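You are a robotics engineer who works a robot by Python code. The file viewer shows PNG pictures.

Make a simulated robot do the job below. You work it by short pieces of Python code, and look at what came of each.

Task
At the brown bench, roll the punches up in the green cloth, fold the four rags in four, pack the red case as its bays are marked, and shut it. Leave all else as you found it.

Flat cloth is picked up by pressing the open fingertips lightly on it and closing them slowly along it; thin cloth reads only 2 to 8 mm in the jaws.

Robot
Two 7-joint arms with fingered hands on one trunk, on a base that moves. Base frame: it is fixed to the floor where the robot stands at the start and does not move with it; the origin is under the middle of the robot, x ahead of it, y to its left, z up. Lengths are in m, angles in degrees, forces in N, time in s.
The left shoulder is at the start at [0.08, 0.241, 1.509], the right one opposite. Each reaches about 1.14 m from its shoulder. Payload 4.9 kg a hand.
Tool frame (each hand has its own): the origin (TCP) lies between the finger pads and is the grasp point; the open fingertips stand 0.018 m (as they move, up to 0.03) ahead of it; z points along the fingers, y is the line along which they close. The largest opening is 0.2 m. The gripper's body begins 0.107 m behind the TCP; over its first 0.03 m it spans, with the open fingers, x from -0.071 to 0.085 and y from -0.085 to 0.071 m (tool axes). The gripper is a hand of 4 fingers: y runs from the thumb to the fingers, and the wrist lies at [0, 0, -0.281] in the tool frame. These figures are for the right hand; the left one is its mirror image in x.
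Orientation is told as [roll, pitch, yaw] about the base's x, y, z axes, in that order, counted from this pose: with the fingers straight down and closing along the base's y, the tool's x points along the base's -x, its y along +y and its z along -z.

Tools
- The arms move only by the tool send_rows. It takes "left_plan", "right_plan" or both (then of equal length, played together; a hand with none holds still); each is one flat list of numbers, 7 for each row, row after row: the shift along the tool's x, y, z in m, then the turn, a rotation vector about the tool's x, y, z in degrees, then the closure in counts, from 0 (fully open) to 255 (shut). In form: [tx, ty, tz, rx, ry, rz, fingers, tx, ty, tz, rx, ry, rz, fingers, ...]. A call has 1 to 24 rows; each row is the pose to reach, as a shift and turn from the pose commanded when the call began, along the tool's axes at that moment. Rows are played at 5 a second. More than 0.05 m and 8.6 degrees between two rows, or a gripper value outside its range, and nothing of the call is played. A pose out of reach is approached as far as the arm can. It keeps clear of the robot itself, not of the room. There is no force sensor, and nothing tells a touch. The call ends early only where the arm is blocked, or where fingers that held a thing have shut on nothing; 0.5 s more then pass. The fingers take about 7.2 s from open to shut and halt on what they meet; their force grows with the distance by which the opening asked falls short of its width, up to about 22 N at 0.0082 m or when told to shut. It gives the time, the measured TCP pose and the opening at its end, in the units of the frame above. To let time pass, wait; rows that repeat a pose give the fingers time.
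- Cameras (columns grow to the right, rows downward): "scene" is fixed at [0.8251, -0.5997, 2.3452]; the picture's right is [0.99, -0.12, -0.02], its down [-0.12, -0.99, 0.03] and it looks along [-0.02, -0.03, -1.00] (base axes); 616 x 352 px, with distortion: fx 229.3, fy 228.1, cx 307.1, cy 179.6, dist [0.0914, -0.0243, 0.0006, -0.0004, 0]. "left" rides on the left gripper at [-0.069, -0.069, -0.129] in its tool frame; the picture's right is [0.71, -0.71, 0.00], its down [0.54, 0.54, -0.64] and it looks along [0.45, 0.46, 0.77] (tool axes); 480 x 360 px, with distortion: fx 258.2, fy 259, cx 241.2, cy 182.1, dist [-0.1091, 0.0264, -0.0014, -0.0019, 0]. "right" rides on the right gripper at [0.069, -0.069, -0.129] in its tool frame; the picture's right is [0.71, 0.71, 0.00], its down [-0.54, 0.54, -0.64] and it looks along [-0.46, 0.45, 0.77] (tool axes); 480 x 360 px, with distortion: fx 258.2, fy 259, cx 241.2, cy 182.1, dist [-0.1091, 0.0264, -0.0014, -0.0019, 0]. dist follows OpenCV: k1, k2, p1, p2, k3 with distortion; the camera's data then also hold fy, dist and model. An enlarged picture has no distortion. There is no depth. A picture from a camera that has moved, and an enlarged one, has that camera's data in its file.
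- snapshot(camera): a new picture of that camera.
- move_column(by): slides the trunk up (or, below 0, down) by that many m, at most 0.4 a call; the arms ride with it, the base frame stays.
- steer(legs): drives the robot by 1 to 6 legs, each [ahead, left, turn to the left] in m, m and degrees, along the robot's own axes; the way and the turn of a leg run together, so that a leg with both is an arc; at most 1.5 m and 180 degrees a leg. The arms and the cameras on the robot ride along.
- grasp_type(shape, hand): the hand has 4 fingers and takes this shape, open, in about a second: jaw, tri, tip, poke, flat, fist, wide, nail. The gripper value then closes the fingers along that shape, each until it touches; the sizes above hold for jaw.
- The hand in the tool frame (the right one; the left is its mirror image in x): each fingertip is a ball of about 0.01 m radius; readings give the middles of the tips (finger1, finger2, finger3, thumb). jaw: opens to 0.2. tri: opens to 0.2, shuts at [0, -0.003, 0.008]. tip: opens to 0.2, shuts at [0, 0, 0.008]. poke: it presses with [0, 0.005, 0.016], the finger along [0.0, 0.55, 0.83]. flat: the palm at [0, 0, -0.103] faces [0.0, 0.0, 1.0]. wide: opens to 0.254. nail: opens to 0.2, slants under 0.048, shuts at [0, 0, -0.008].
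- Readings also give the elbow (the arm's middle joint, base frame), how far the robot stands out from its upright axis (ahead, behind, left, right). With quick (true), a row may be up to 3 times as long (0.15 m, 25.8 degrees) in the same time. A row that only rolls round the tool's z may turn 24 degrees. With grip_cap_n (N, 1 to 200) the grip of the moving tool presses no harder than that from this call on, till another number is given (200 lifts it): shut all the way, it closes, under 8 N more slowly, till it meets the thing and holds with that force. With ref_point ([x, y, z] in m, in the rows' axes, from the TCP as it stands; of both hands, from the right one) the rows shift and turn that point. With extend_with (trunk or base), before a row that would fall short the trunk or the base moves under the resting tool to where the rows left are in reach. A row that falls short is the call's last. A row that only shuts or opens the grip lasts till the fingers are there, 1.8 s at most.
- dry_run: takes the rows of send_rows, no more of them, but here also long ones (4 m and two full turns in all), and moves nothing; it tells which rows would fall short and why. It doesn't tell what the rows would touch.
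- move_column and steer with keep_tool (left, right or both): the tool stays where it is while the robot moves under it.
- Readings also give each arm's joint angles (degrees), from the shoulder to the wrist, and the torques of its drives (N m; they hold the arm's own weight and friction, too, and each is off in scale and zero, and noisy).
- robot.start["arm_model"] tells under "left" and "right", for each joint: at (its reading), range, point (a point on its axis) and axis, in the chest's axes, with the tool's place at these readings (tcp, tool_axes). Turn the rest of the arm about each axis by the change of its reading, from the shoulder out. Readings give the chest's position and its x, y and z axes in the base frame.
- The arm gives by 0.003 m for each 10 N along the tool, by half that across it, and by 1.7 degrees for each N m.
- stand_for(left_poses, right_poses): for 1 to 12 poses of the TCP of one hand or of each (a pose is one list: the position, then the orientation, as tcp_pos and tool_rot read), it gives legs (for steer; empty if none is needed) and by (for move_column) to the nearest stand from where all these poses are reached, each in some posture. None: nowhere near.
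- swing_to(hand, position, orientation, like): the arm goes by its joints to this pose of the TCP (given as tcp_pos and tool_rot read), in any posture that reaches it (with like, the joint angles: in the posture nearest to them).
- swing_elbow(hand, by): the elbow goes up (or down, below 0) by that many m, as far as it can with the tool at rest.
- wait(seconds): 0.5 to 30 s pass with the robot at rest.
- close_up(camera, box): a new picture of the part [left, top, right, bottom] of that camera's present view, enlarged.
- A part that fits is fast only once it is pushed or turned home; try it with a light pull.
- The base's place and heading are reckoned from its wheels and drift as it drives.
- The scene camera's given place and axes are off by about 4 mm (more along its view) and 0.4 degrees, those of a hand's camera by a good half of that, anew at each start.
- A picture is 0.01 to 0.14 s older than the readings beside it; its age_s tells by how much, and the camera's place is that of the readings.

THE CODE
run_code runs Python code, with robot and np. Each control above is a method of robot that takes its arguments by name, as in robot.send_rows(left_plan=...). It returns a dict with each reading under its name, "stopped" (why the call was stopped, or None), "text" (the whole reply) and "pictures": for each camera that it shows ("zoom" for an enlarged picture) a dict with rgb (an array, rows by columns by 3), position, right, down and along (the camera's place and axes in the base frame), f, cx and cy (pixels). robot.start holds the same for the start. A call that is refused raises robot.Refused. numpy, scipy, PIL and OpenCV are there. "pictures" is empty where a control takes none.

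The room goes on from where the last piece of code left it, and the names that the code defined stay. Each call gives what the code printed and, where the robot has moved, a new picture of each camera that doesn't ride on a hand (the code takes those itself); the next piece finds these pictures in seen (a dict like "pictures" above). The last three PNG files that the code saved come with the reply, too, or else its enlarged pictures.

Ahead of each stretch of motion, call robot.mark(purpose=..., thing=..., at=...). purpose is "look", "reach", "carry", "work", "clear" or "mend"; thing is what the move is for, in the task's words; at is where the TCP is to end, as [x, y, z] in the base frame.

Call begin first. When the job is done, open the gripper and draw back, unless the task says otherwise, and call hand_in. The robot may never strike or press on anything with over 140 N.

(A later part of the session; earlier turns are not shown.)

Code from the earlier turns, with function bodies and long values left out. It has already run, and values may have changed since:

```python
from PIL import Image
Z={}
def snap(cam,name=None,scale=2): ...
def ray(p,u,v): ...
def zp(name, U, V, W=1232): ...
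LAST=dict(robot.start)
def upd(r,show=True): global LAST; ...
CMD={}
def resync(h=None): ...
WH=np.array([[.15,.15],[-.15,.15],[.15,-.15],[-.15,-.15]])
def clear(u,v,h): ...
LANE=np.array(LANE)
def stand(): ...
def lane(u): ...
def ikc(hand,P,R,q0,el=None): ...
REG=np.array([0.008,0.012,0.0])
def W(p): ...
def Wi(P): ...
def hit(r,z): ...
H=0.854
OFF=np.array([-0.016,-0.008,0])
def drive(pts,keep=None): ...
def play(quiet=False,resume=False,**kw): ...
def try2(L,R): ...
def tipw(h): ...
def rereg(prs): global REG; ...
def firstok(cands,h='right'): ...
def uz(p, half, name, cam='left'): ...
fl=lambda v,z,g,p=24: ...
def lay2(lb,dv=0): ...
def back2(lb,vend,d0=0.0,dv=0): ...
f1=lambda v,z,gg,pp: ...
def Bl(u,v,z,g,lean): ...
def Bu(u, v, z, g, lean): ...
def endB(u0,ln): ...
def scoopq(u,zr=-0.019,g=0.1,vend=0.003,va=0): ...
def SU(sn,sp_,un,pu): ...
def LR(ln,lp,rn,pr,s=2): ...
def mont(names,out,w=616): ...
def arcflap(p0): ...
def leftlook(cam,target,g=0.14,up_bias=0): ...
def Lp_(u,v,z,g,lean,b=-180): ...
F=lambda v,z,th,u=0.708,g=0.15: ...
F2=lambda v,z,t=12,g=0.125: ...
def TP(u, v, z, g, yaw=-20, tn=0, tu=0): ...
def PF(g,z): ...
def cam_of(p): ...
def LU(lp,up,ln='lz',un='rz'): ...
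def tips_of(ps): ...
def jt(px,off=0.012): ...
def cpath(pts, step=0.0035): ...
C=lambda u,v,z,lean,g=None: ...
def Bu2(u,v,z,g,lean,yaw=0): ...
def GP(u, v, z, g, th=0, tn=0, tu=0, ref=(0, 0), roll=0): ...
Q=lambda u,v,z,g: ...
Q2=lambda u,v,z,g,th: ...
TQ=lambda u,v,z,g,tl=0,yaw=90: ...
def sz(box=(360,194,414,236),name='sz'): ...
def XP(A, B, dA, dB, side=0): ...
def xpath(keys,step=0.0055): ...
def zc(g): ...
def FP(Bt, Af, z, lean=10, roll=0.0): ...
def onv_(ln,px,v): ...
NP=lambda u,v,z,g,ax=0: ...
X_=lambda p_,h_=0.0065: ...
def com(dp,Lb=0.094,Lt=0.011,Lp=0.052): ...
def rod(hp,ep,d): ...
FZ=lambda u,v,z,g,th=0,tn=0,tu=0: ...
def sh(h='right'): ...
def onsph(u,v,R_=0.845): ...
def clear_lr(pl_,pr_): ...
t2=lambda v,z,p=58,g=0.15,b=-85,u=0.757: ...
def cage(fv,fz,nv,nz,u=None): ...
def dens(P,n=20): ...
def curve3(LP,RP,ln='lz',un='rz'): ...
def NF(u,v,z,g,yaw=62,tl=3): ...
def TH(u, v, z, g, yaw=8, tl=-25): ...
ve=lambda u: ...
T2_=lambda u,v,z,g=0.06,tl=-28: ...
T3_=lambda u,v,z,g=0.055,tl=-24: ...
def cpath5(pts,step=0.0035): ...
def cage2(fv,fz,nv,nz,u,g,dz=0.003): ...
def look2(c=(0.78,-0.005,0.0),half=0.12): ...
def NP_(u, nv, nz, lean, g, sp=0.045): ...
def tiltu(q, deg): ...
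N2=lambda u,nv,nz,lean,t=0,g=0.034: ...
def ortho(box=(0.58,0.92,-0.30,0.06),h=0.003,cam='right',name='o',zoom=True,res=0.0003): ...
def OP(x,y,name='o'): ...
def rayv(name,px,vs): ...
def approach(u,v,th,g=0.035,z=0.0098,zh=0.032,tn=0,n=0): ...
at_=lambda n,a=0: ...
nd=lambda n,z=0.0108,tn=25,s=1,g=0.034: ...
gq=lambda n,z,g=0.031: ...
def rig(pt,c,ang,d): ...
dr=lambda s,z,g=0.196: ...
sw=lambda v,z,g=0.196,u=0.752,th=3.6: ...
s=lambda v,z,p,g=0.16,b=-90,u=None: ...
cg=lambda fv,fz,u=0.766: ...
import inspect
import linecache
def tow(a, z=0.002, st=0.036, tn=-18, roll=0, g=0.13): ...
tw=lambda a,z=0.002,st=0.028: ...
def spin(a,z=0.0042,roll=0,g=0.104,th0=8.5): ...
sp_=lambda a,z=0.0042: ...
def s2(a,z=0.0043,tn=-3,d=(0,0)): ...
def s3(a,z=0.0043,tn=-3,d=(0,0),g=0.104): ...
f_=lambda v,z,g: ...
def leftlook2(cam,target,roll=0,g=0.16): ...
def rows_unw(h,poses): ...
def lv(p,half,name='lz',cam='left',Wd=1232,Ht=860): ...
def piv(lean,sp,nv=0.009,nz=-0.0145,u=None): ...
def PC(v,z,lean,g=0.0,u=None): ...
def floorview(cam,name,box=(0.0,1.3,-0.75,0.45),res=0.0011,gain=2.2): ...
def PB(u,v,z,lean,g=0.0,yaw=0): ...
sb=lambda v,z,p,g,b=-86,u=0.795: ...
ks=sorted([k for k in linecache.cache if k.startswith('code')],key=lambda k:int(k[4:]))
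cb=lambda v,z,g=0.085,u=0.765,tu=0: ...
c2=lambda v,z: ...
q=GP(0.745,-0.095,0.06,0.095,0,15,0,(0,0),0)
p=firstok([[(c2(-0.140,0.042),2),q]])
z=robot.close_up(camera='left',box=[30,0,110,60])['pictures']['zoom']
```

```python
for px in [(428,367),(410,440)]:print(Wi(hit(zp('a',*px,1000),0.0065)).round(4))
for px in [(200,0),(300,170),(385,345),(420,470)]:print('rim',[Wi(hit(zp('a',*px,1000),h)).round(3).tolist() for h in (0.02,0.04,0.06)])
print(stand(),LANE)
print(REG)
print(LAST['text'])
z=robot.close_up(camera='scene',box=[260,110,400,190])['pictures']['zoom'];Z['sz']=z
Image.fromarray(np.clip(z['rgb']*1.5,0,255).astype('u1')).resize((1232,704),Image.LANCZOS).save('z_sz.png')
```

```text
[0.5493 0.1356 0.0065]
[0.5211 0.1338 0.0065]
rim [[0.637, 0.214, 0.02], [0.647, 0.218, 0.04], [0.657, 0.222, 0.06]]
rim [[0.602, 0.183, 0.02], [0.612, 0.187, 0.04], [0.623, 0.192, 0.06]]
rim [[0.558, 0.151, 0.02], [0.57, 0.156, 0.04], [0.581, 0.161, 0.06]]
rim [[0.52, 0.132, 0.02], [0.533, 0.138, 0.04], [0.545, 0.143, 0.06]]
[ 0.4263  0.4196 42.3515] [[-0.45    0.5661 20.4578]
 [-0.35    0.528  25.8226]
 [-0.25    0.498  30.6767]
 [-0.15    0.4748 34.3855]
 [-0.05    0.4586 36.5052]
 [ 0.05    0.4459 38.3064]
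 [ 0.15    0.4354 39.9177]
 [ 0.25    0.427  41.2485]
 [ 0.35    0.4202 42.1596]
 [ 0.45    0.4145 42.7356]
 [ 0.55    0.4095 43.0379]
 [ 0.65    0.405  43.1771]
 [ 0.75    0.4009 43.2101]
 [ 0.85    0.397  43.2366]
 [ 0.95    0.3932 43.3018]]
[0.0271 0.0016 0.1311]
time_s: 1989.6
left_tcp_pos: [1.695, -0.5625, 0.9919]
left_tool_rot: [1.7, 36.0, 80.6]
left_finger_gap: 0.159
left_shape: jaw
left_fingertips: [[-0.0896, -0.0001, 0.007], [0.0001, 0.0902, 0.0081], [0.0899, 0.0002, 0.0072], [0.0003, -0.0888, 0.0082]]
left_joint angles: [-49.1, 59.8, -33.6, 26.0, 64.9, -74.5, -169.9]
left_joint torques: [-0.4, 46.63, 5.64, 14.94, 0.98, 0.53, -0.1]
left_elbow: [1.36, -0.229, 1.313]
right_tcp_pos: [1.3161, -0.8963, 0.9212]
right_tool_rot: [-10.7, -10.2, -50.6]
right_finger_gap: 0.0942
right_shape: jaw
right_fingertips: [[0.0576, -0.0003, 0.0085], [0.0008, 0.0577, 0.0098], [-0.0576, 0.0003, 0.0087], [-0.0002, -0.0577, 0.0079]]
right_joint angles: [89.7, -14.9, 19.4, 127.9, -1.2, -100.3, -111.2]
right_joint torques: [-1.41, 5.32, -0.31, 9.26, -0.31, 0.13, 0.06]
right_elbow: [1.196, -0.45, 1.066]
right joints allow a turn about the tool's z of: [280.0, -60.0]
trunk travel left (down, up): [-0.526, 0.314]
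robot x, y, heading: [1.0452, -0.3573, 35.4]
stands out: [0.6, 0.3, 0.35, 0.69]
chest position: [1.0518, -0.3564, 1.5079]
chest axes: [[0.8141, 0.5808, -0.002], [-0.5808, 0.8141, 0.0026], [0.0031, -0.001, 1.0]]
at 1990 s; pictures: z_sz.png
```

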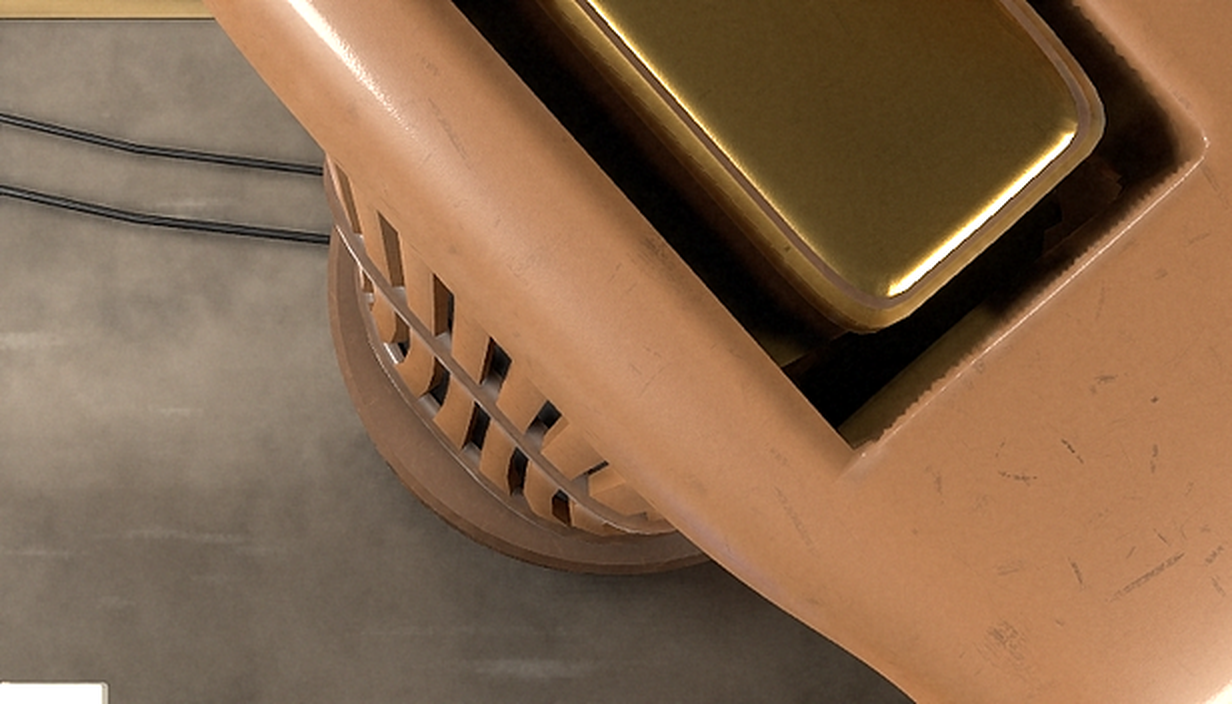

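```python
print(WH)
for u in (0.426,0.35,0.25,0.12):
    a=lane(u);h=np.radians(a[2]);print(a.round(3),(a[:2]+WH@np.array([[np.cos(h),np.sin(h)],[-np.sin(h),np.cos(h)]])).round(3).tolist(),clear(*a).round(4))
print(clear(*stand()),OFF)
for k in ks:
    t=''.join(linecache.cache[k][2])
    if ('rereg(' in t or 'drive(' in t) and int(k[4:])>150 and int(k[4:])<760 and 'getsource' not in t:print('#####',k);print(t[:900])
```

```text
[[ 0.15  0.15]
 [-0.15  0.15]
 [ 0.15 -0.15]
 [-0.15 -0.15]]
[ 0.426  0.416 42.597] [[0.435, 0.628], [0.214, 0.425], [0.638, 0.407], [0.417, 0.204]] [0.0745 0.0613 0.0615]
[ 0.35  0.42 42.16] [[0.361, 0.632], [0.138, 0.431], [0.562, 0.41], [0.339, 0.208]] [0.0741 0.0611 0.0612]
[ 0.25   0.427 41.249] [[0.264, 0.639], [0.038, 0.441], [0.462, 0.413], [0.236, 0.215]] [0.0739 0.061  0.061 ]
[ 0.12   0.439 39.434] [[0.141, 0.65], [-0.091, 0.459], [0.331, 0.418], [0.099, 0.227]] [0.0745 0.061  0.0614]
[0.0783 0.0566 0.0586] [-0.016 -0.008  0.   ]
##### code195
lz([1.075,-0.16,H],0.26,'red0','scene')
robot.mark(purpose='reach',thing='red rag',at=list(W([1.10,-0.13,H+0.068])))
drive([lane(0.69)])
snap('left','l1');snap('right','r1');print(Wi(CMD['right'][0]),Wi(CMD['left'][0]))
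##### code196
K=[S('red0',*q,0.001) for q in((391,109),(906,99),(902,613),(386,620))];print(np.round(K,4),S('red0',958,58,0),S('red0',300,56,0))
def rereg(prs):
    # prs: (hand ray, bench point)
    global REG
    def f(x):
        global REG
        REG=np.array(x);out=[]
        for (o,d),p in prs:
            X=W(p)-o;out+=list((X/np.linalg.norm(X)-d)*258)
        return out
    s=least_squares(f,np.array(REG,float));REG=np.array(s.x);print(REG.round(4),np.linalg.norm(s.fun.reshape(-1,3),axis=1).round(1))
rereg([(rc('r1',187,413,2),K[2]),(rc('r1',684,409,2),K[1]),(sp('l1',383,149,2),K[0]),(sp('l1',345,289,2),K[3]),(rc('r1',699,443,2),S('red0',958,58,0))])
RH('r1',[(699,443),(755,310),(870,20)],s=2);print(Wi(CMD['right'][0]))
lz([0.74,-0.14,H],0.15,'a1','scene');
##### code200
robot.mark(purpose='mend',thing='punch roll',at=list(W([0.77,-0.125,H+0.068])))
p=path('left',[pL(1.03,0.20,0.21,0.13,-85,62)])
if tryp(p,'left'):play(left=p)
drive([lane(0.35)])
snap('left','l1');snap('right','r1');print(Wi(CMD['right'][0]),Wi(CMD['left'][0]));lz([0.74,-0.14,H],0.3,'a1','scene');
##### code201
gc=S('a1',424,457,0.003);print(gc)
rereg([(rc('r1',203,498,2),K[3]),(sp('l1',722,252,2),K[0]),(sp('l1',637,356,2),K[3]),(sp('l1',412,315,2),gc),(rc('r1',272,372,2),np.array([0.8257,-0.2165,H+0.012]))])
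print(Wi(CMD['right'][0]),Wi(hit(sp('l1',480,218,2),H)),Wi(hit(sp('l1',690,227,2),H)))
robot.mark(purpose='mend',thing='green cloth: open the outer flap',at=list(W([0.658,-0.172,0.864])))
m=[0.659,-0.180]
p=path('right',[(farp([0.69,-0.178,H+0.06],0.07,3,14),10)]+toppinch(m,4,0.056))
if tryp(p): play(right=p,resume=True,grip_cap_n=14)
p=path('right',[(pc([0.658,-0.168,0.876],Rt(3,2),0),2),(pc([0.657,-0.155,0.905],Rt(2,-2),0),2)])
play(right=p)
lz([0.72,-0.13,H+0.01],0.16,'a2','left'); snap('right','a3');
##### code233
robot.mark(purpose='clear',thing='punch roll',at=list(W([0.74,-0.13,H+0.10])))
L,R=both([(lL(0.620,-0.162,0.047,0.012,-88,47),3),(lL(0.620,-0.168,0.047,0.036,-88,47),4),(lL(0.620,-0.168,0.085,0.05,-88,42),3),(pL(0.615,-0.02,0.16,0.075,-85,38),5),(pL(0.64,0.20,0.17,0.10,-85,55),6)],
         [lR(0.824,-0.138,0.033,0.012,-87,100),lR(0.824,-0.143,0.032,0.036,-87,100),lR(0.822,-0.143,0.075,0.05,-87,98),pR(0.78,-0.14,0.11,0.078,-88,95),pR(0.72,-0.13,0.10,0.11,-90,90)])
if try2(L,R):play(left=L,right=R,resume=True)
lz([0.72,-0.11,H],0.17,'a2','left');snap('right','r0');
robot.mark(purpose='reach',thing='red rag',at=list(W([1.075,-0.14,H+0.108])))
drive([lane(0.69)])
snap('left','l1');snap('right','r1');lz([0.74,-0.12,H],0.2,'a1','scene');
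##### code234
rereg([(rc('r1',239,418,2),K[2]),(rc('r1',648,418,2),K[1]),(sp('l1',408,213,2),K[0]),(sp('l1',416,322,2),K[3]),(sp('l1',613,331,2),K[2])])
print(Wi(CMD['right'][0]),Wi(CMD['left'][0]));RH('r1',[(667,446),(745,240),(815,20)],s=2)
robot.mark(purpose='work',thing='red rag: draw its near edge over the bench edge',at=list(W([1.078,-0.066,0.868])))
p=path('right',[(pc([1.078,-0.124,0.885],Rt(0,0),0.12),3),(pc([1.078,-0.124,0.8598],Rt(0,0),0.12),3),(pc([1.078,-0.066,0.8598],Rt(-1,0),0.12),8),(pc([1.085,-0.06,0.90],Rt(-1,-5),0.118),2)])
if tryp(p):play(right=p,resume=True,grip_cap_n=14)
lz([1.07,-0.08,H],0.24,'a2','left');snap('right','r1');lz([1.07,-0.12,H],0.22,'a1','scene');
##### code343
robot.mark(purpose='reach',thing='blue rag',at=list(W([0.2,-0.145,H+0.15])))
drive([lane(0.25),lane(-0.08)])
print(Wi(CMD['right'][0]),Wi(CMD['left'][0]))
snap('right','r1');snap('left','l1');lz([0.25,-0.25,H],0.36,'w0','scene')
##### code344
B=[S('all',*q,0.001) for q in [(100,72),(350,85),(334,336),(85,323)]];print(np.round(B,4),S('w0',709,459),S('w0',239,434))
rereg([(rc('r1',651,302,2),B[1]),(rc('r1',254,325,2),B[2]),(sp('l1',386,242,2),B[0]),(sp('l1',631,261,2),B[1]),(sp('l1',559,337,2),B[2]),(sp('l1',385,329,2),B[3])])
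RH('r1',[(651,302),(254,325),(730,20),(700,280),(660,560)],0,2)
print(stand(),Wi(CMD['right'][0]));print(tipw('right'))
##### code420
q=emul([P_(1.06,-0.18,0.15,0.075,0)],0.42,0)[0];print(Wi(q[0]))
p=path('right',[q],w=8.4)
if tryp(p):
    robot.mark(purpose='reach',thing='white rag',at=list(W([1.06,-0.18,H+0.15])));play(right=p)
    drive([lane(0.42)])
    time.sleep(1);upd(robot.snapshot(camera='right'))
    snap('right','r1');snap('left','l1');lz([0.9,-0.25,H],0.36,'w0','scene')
at 1990 s; pictures: none, as the robot has not moved
```

```python
REG0=np.array(REG).copy();ST0=stand().copy()
import shutil;shutil.copy('z_o.png','ref_o.png')
wp=[GP(0.765,-0.02,0.08,0.08,0,10),GP(0.795,0.125,0.05,0.05,3,4),FZ(0.797,0.14,0.76,0.04,4)]
p=firstok([wp]);print(clear_lr(CMD['left'],p))
robot.mark(purpose='mend',thing='fetch the fallen punch from the floor',at=list(map(float,W([0.49,0.132,0.018]))))
play(right=p,resume=True)
r=drive([lane(0.27),lane(0.12)])
print(Wi(CMD['right'][0]),Wi(CMD['left'][0]),sh()[[1,3,5]].round(3))
snap('left','l');snap('right','r')
z=robot.close_up(camera='scene',box=[260,130,400,210])['pictures']['zoom'];Z['sz']=z
Image.fromarray(np.clip(z['rgb']*1.5,0,255).astype('u1')).resize((1232,704),Image.LANCZOS).save('z_sz.png')
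```

```text
cand 0 10
0.15741030948293594
right t 1992.7 tcp [0.7973 0.1402 0.7678] err [ 0.3  0.2 -0.2] gap 0.0384 q [85.0, -30.7, 0.3, 119.2, 0.4, -88.3, -92.0]
[[-0.113, 0.109, -0.916], [-0.106, 0.107, -1.996]] 3.0 stand [ 0.1154  0.4367 39.3335] [0.0723 0.0632 0.0638] None
[0.4714 0.138  0.7681] [0.7623 0.2664 0.992 ] [[0.316 0.314 1.509]
 [0.182 0.447 1.101]
 [0.468 0.15  1.053]]
at 1996 s; pictures: scene, s_l.png, s_r.png, z_sz.png
```

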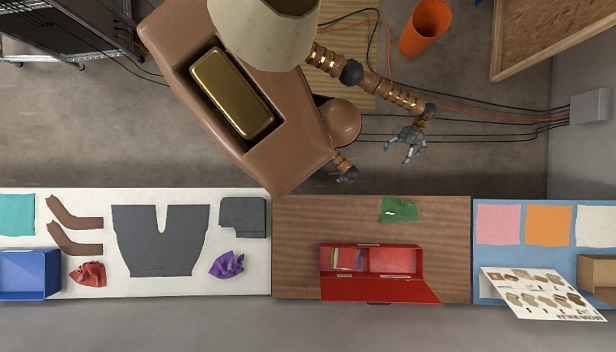

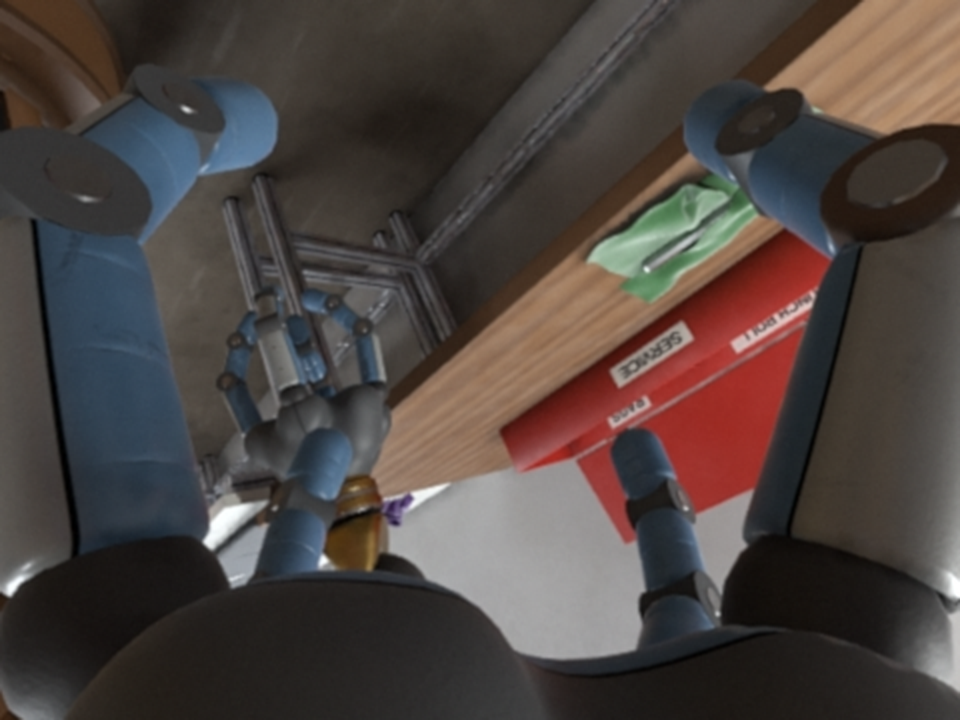

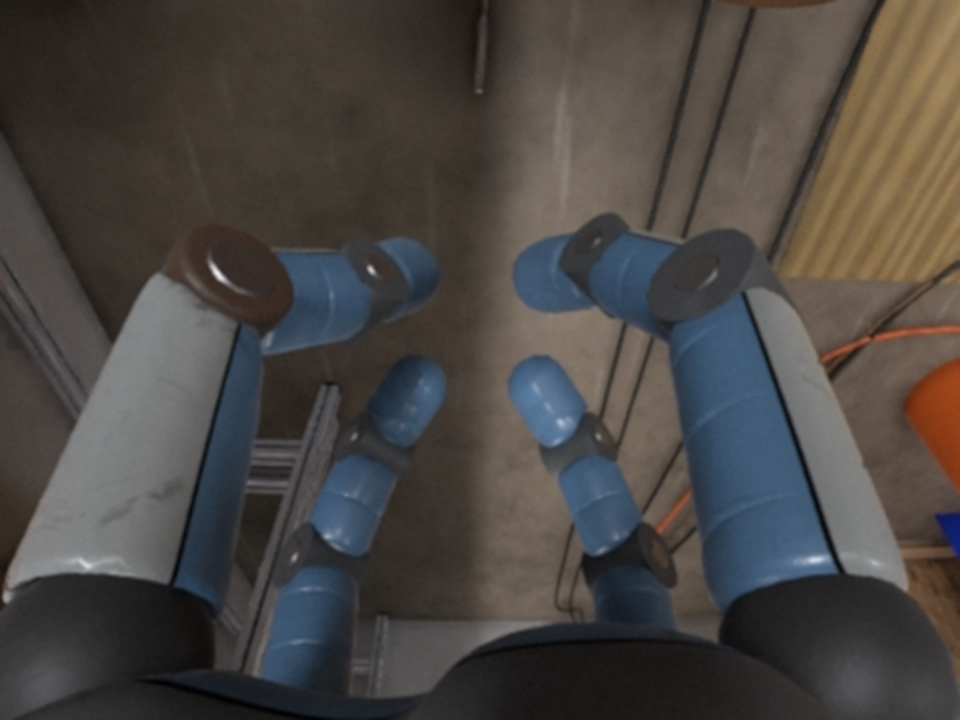

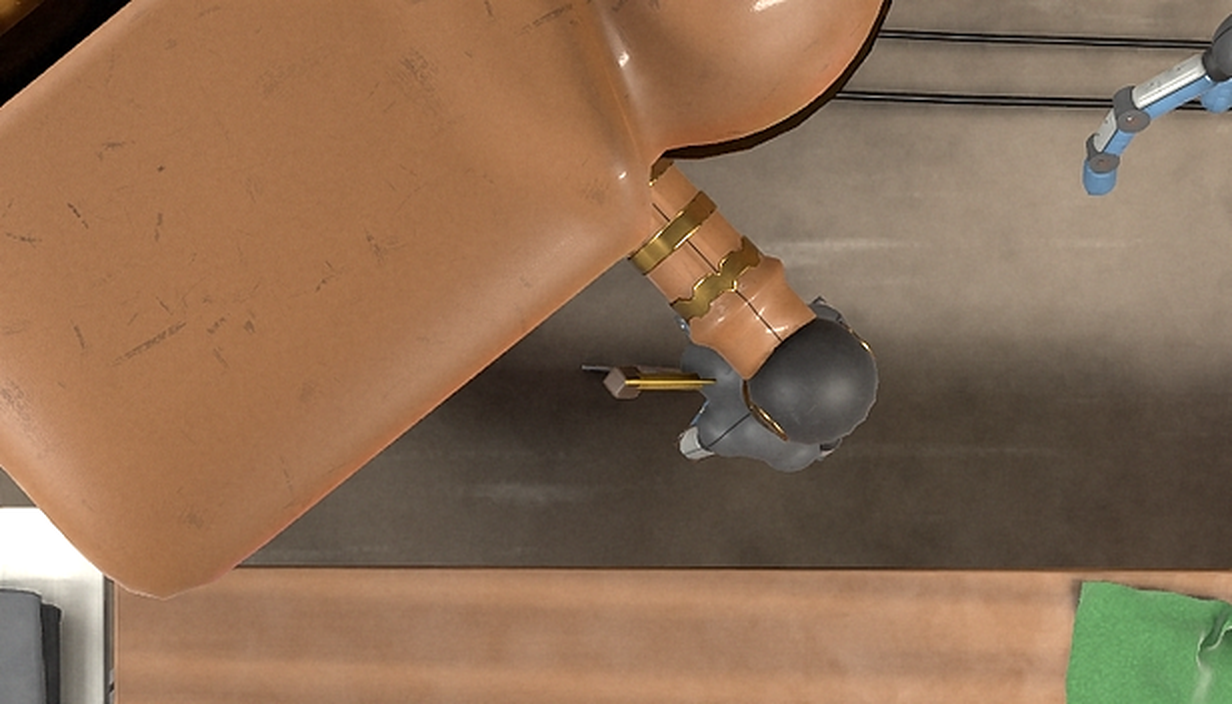

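```python
sz((372,190,426,230));lv([0.76,-0.13,0.008],0.09)
z=robot.close_up(camera='right',box=[200,0,280,60])['pictures']['zoom'];Z['rz']=z;z['Wd']=1232
Image.fromarray(np.clip(z['rgb']*1.6,0,255).astype('u1')).resize((1232,924),Image.LANCZOS).save('z_rz.png')
```

```text
at 1996 s; pictures: z_sz.png, z_lz.png, z_rz.png
```

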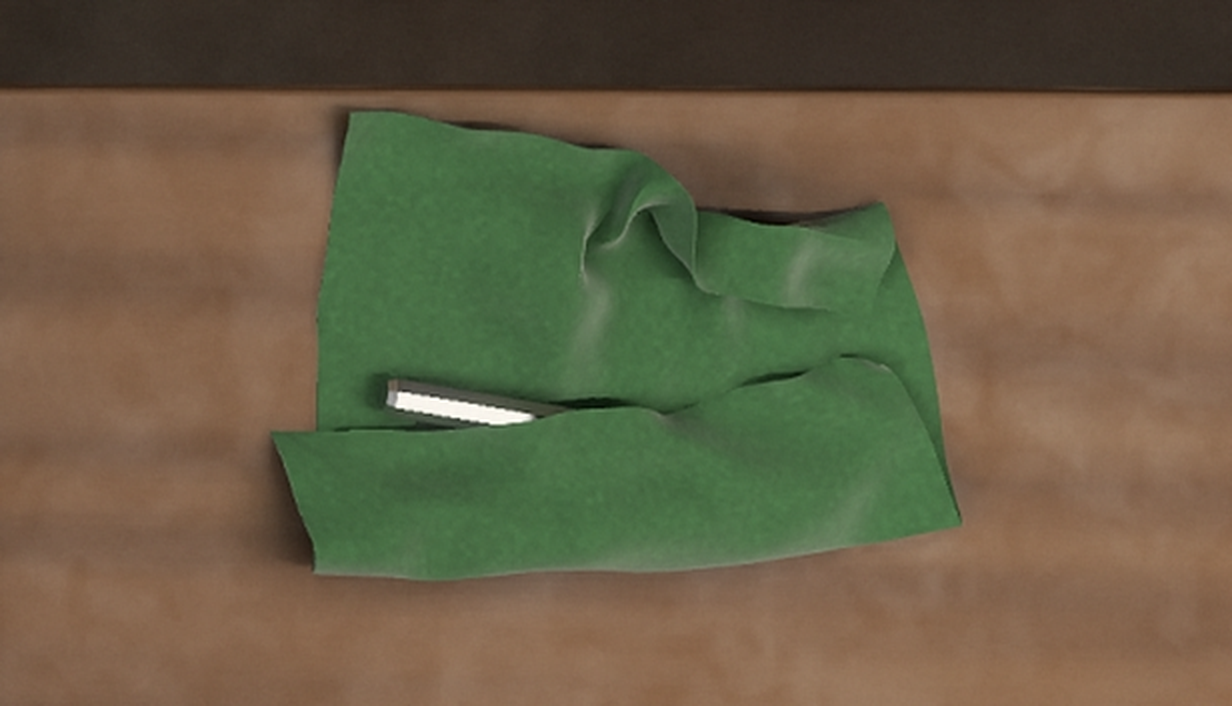

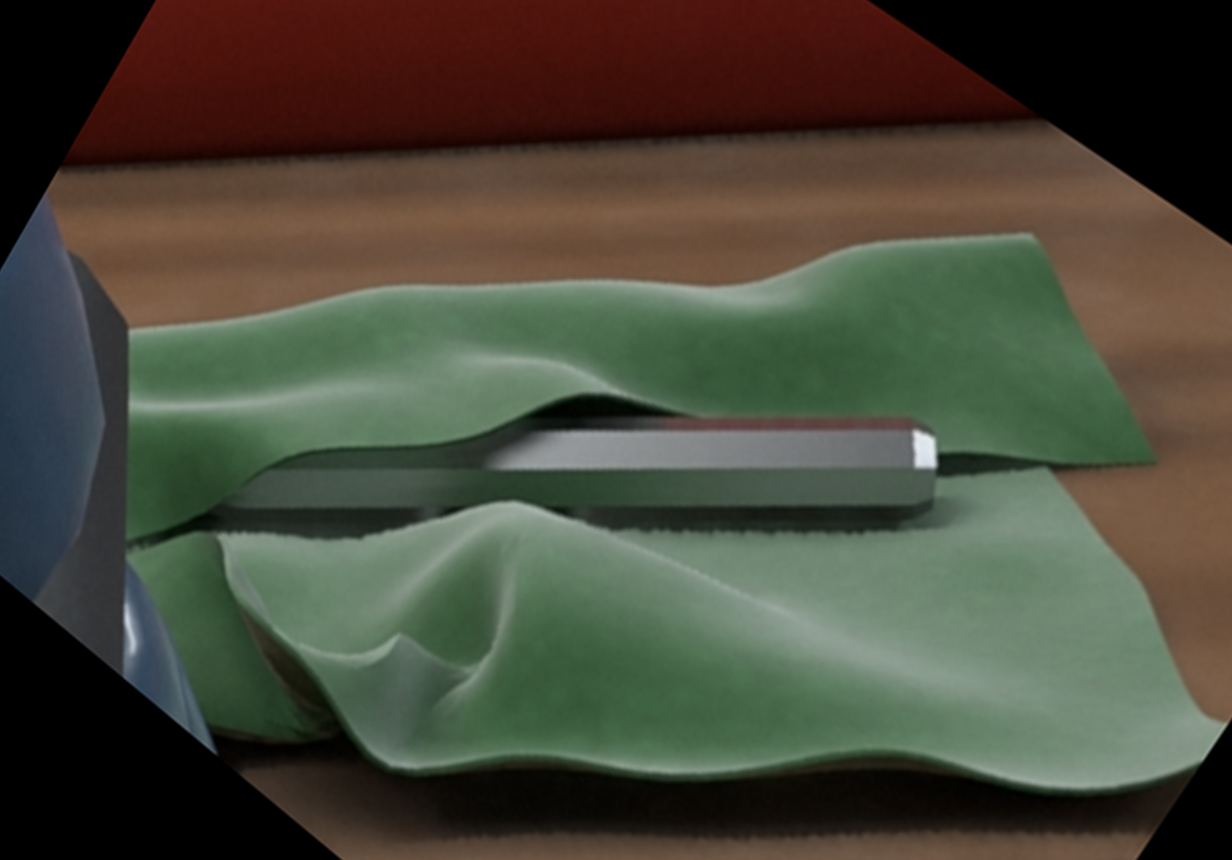

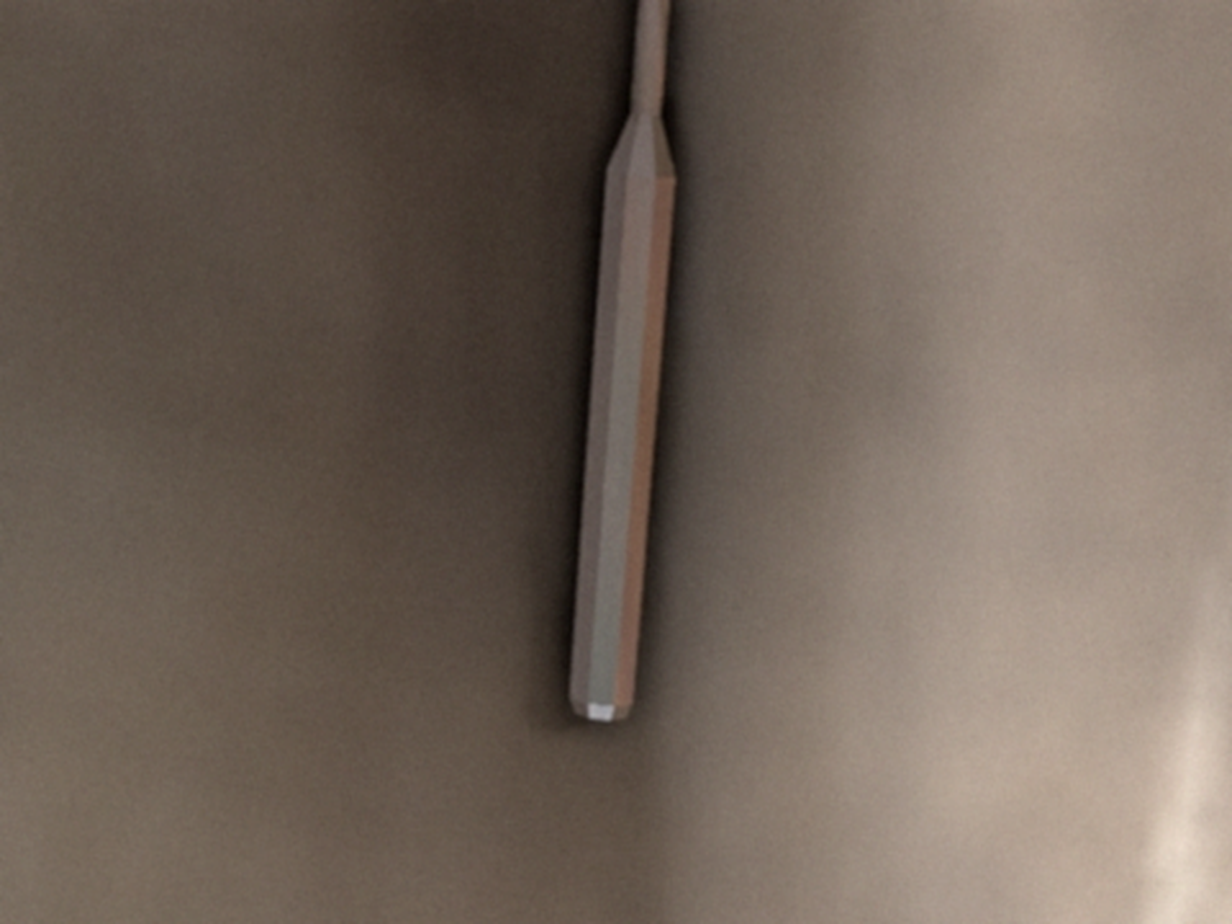

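```python
pts=np.array([X_(p_,0.0065-H) for p_ in [(601,716),(641,172),(647,115),(654,5)]]);print(pts,np.linalg.norm(pts[1]-pts[0]),np.linalg.norm(pts[2]-pts[0]))
d=(pts[-1]-pts[0]);d/=np.linalg.norm(d);thB=np.degrees(np.arctan2(-d[1],-d[0]));gB=pts[0]+0.058*d;print(thB,gB)
S0=sh()[1];zz=onsph(gB[0],gB[1],0.83);print(S0,zz)
p=firstok([[FZ(gB[0],gB[1],zz,0.038,thB)]])
if p:
    play(right=p,resume=True);print(sh()[[1,3,5]].round(3))
    r=upd(robot.move_column(by=-(zz-0.10)));resync();print(r['stopped'],sh()[[1,3,5]].round(3),Wi(LAST['right_tcp_pos']).round(3),LAST['trunk travel left (down, up)'])
    uz((gB[0],gB[1],0.006),0.11,'rz','right');snap('left','l')
```

```text
[[0.5572 0.134 ]
 [0.4558 0.1412]
 [0.4461 0.1423]
 [0.4279 0.1433]] 0.10171270590893276 0.11145252234310782
-4.114410168315566 [0.4994 0.1382]
[0.3161 0.3143 1.5087] 0.42662453188673727
cand 0 8
right t 1997.7 tcp [0.4997 0.1373 0.4342] err [ 0.2 -0.9 -0.4] gap 0.0381 q [85.3, -4.7, -3.9, 44.8, -0.5, -40.0, -82.7]
[[0.319 0.313 1.509]
 [0.324 0.306 1.06 ]
 [0.498 0.147 0.719]]
None [[0.317 0.314 1.182]
 [0.323 0.307 0.733]
 [0.498 0.147 0.393]] [0.499 0.138 0.108] [-0.199, 0.641]
at 2002 s; pictures: scene, z_rz.png, s_l.png
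```

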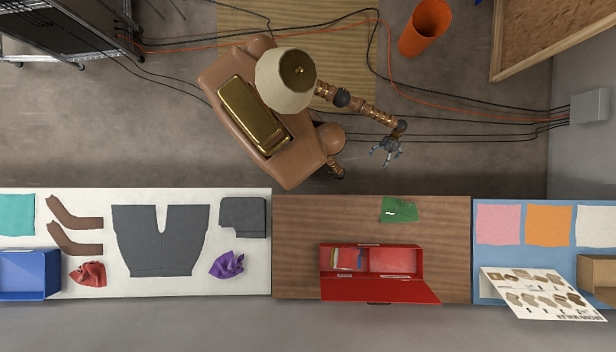

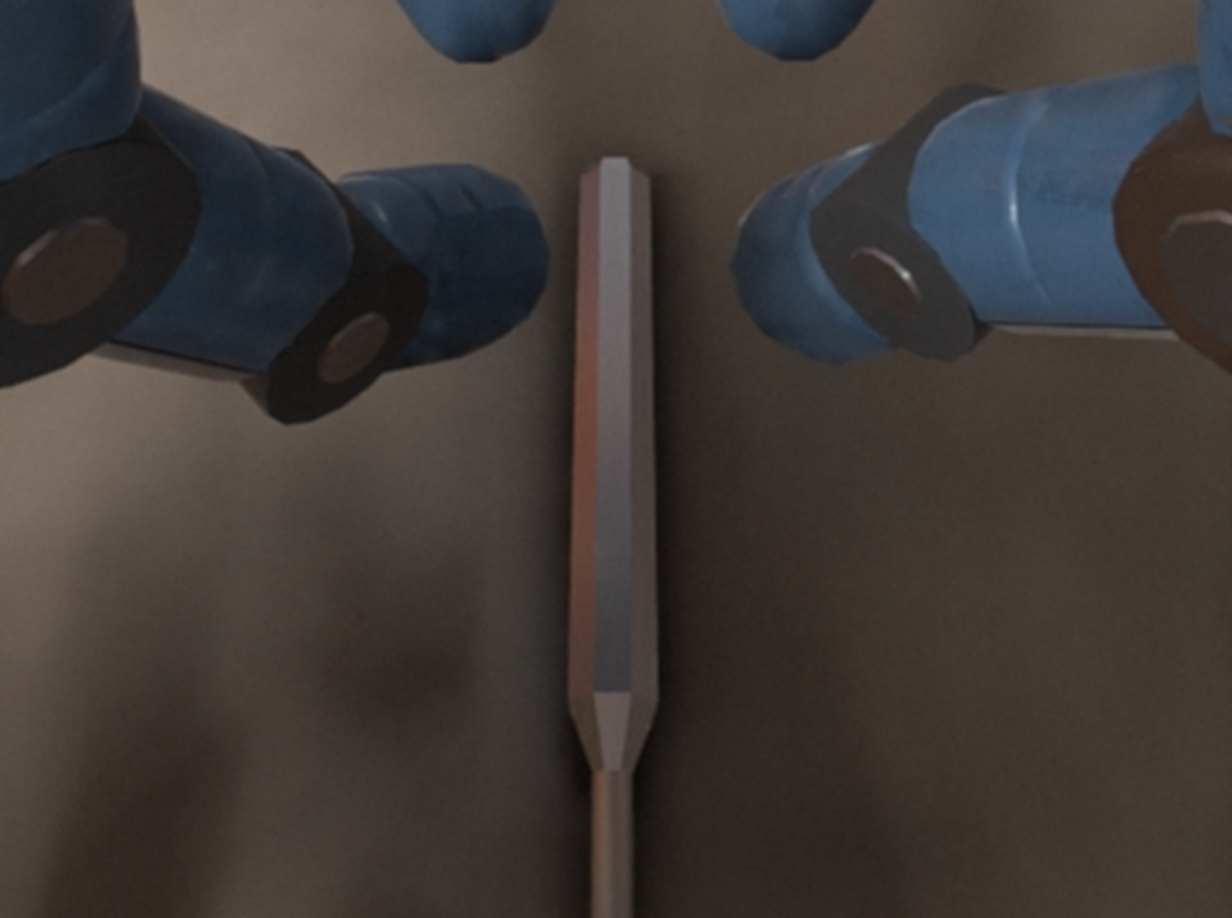

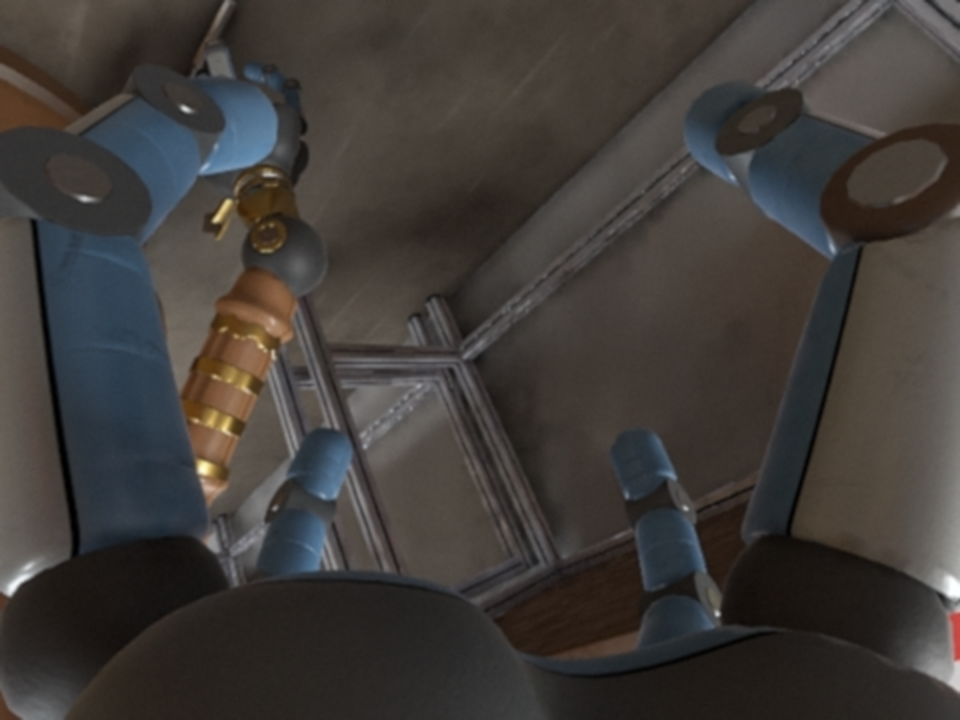

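```python
pts=np.array([X_(p_,0.0065-H) for p_ in [(615,178),(613,705),(613,775),(613,915)]]);print(pts,np.linalg.norm(pts[1]-pts[0]))
d=(pts[-1]-pts[0]);d/=np.linalg.norm(d);thB=np.degrees(np.arctan2(-d[1],-d[0]));e2=np.array([-np.sin(np.radians(thB)),np.cos(np.radians(thB))])
gB=pts[1]-0.041*d+0.0033*e2;print(thB,gB)
upd(robot.move_column(by=-0.07));resync();print(Wi(np.array(LAST['right_tcp_pos'])))
p=firstok([[(FZ(gB[0],gB[1],0.018,0.038,thB),2),(FZ(gB[0],gB[1],0.0106,0.038,thB),2)]])
play(right=p,resume=True);print(tipw('right')+[0,0,H])
uz((gB[0],gB[1],0.006),0.10,'rz','right')
```

```text
[[0.5542 0.1342]
 [0.4542 0.1415]
 [0.4443 0.1422]
 [0.4262 0.1435]] 0.1002757695355744
-4.169644645520841 [0.4953 0.1419]
[0.4989 0.1384 0.0378]
cand 0 4
right t 2005.0 tcp [0.4953 0.1417 0.0192] err [ 0.  -0.2  0.6] gap 0.0399 q [84.5, -1.4, -4.0, 36.4, 0.1, -34.8, -82.4]
[[0.476  0.1641 0.0116]
 [0.517  0.1608 0.0108]
 [0.5135 0.12   0.0109]
 [0.4744 0.1228 0.011 ]]
at 2005 s; pictures: scene, z_rz.png
```

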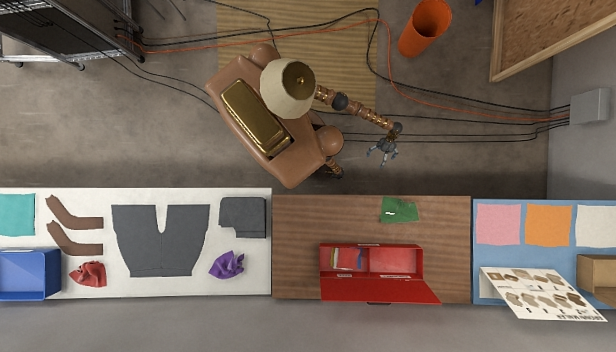

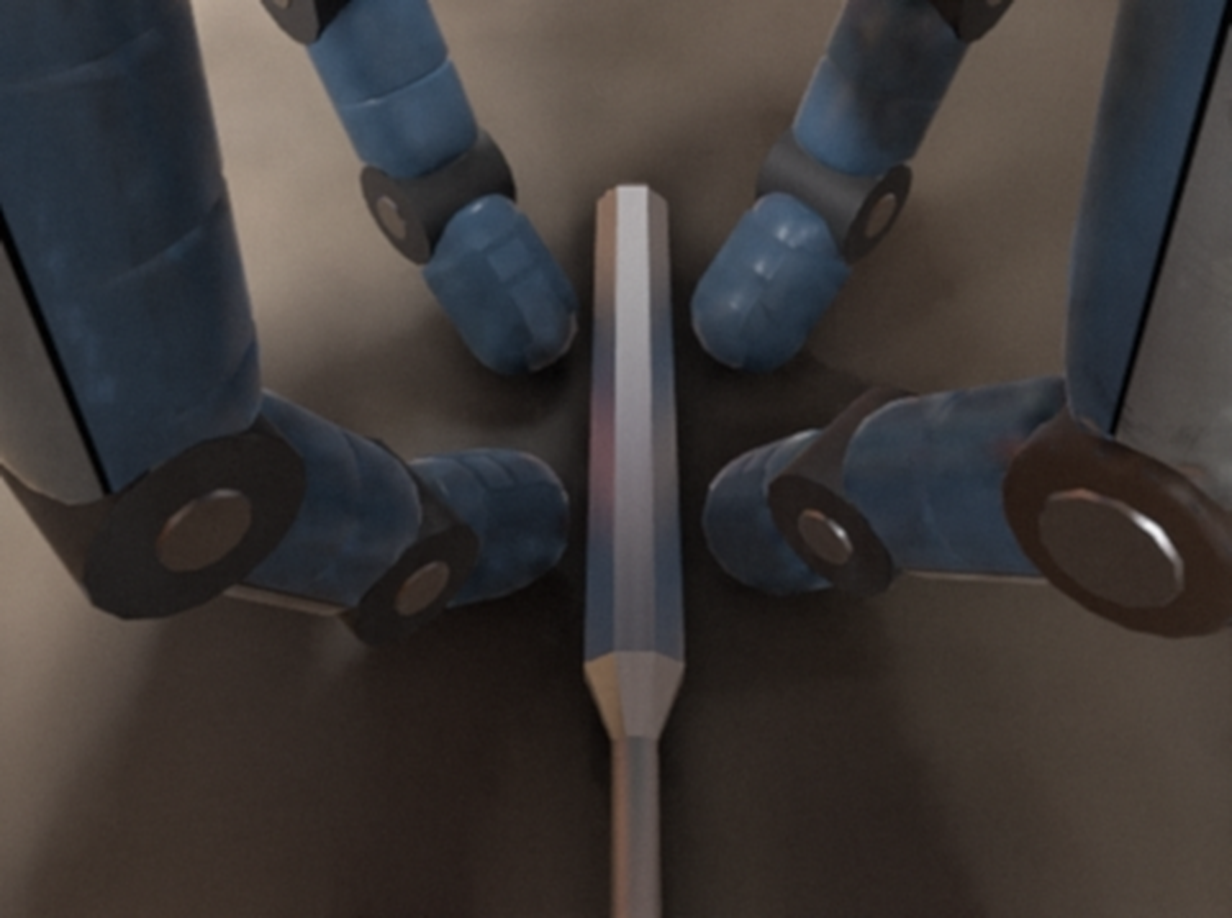

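```python
robot.mark(purpose='mend',thing='punch on the floor',at=list(map(float,FZ(gB[0],gB[1],0.0106,0.0,thB)[0])))
play(right=[FZ(gB[0],gB[1],0.0106,0.0,thB)],grip_cap_n=12)
print(LAST['right_fingertips'])
play(right=[FZ(gB[0],gB[1],z,0.0,thB) for z in (0.014,0.02,0.03)])
print(LAST['right_fingertips'])
snap('right','r',2)
robot.close_up(camera='right',box=[120,180,360,360]);
```

```text
right t 2006.7 tcp [0.4959 0.1413 0.0201] err [ 0.5 -0.7  1.5] gap 0.0228 q [84.6, -1.5, -3.9, 36.8, 0.2, -35.0, -82.6]
[[0.0162, 0.0034, 0.0044], [0.0026, 0.0147, 0.0049], [-0.0159, -0.0029, 0.0055], [-0.0001, -0.0185, 0.0079]]
right t 2007.9 tcp [0.4951 0.1411 0.0385] err [-0.3 -0.8  0.5] gap 0.0213 q [84.6, -5.6, -3.1, 46.0, -0.2, -40.1, -83.1]
[[0.011, -0.0002, 0.0029], [0.0034, 0.0148, 0.0049], [-0.0172, -0.0035, 0.0066], [0.0001, -0.0128, 0.0035]]
at 2008 s; pictures: scene, s_r.png
```

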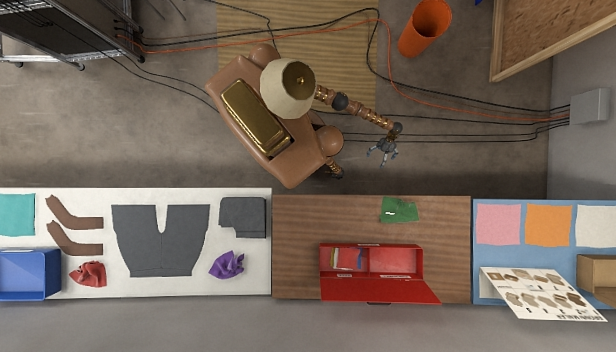

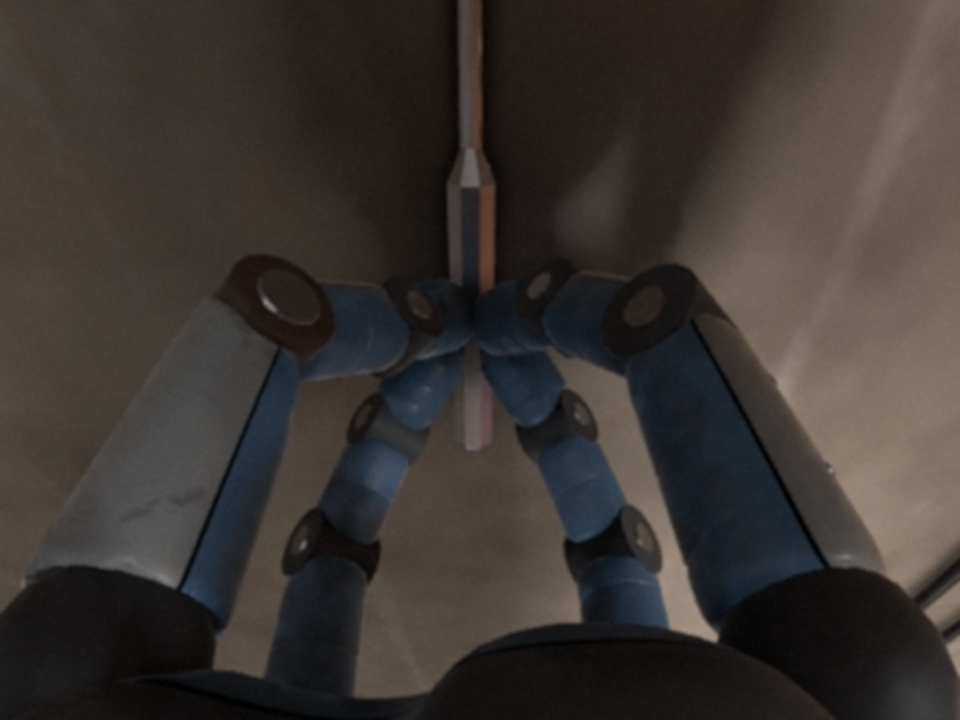

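```python
z=robot.close_up(camera='right',box=[160,110,320,230])['pictures']['zoom'];Image.fromarray(z['rgb']).resize((960,720),Image.LANCZOS).save('z_a.png')
p=snap('right')
# where would head and shoulder of the punch be, if on the floor or in the hand
for zz in (0.006,0.025):
    print(zz,[Wi(hit((lambda o,d:(o,d))(*ray(p,*px)),zz)).round(4) for px in [(236,223),(235,75),(235,0)]] if 'ray' in globals() else None)
lv([0.495,0.141,0.02-H],0.15,'l','left')
```

```text
0.006 [array([0.5822, 0.1289, 0.006 ]), array([0.4464, 0.1398, 0.006 ]), array([0.4065, 0.1432, 0.006 ])]
0.025 [array([0.5604, 0.131 , 0.025 ]), array([0.4406, 0.1406, 0.025 ]), array([0.4054, 0.1437, 0.025 ])]
at 2008 s; pictures: z_a.png, z_l.png
```

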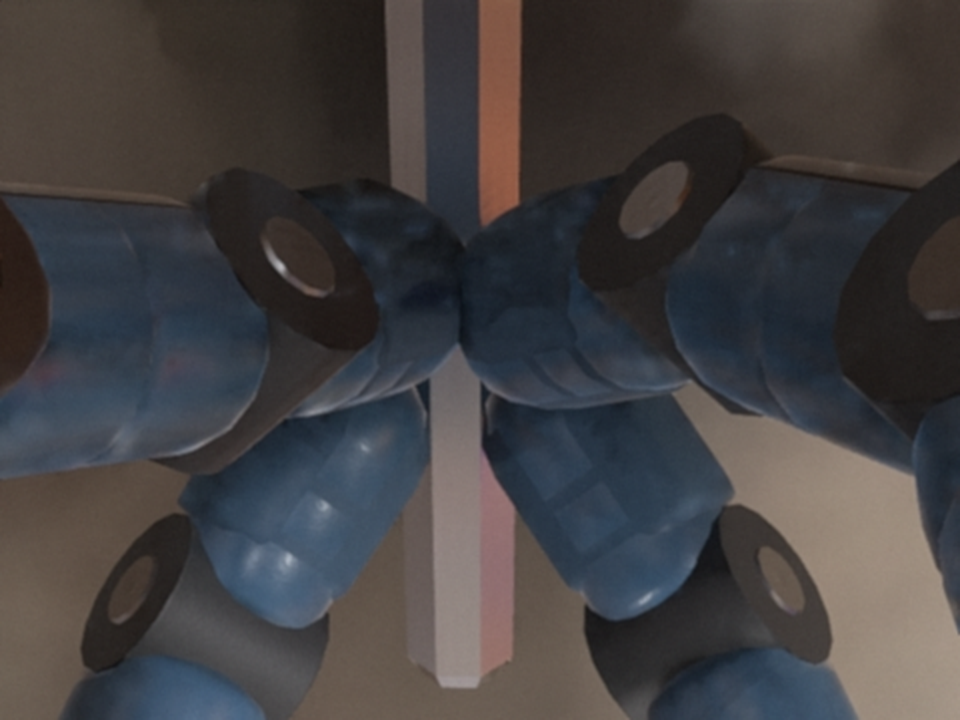

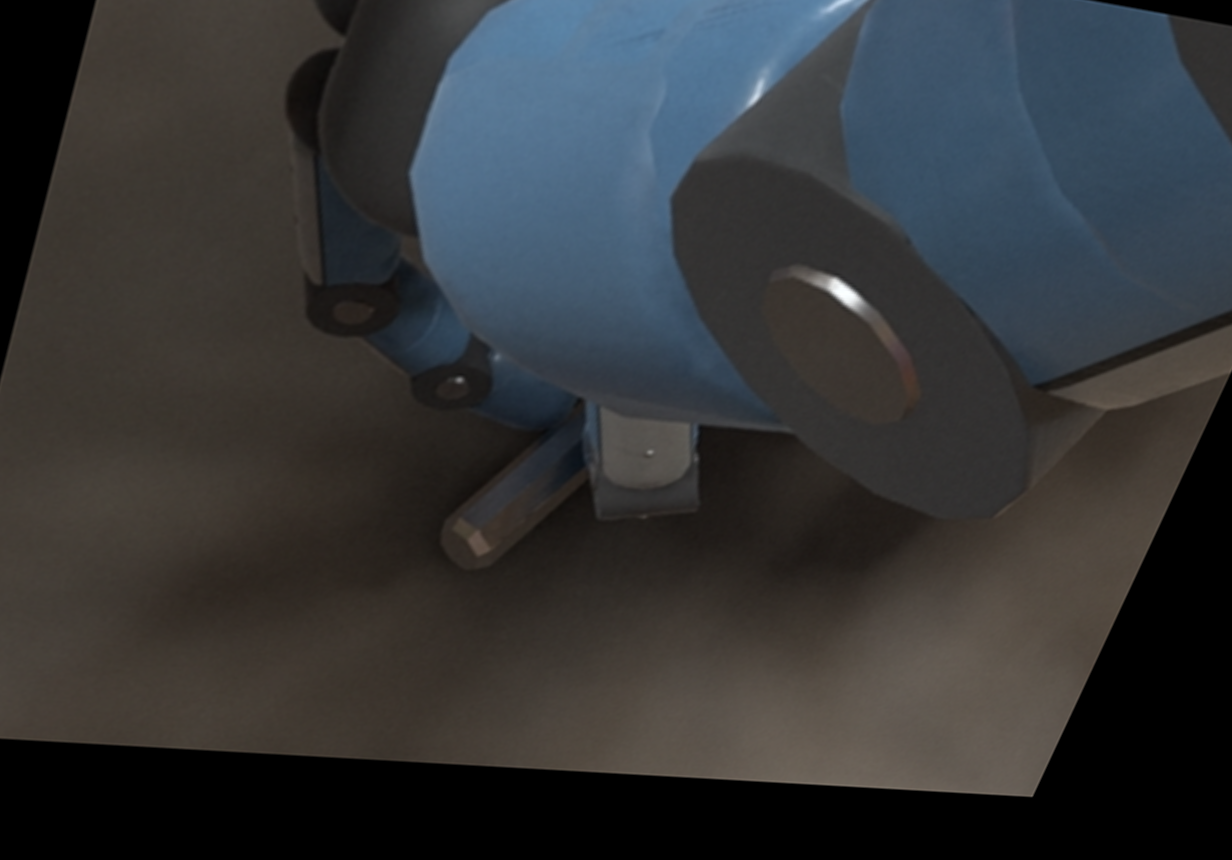

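```python
import linecache
ks=sorted([k for k in linecache.cache if k.startswith('code')],key=lambda k:int(k[4:]))
print(ks[-1])
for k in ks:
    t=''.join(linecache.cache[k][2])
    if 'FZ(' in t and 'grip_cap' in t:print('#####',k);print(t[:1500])
```

```text
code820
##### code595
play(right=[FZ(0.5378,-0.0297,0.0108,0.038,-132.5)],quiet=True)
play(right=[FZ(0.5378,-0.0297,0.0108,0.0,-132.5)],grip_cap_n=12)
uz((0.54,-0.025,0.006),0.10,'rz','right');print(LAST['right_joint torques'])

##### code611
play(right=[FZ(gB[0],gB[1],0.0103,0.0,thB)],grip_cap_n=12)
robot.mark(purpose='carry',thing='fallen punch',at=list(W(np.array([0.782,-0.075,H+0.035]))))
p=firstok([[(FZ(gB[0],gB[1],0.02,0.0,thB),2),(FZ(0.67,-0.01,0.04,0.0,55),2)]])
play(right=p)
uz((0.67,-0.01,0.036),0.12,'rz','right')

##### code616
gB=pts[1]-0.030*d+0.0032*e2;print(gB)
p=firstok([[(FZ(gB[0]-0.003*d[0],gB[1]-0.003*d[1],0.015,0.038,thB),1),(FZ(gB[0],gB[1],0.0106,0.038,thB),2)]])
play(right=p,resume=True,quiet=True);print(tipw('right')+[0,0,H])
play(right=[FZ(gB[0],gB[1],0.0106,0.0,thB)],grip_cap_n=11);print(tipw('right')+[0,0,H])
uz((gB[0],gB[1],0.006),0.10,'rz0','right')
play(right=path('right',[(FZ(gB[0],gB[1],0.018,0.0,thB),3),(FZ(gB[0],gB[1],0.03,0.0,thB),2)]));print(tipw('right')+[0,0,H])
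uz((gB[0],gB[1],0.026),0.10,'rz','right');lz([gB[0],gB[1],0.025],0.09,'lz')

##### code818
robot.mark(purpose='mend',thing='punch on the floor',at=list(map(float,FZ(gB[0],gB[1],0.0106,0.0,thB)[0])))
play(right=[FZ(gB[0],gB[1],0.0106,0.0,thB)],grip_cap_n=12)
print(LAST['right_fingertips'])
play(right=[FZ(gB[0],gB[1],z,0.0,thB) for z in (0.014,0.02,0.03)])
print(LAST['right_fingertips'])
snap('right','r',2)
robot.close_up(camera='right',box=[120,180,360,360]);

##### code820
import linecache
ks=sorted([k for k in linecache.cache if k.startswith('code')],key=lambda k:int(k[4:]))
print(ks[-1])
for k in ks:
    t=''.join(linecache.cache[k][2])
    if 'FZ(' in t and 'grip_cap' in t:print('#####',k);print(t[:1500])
at 2008 s; pictures: none, as the robot has not moved
```

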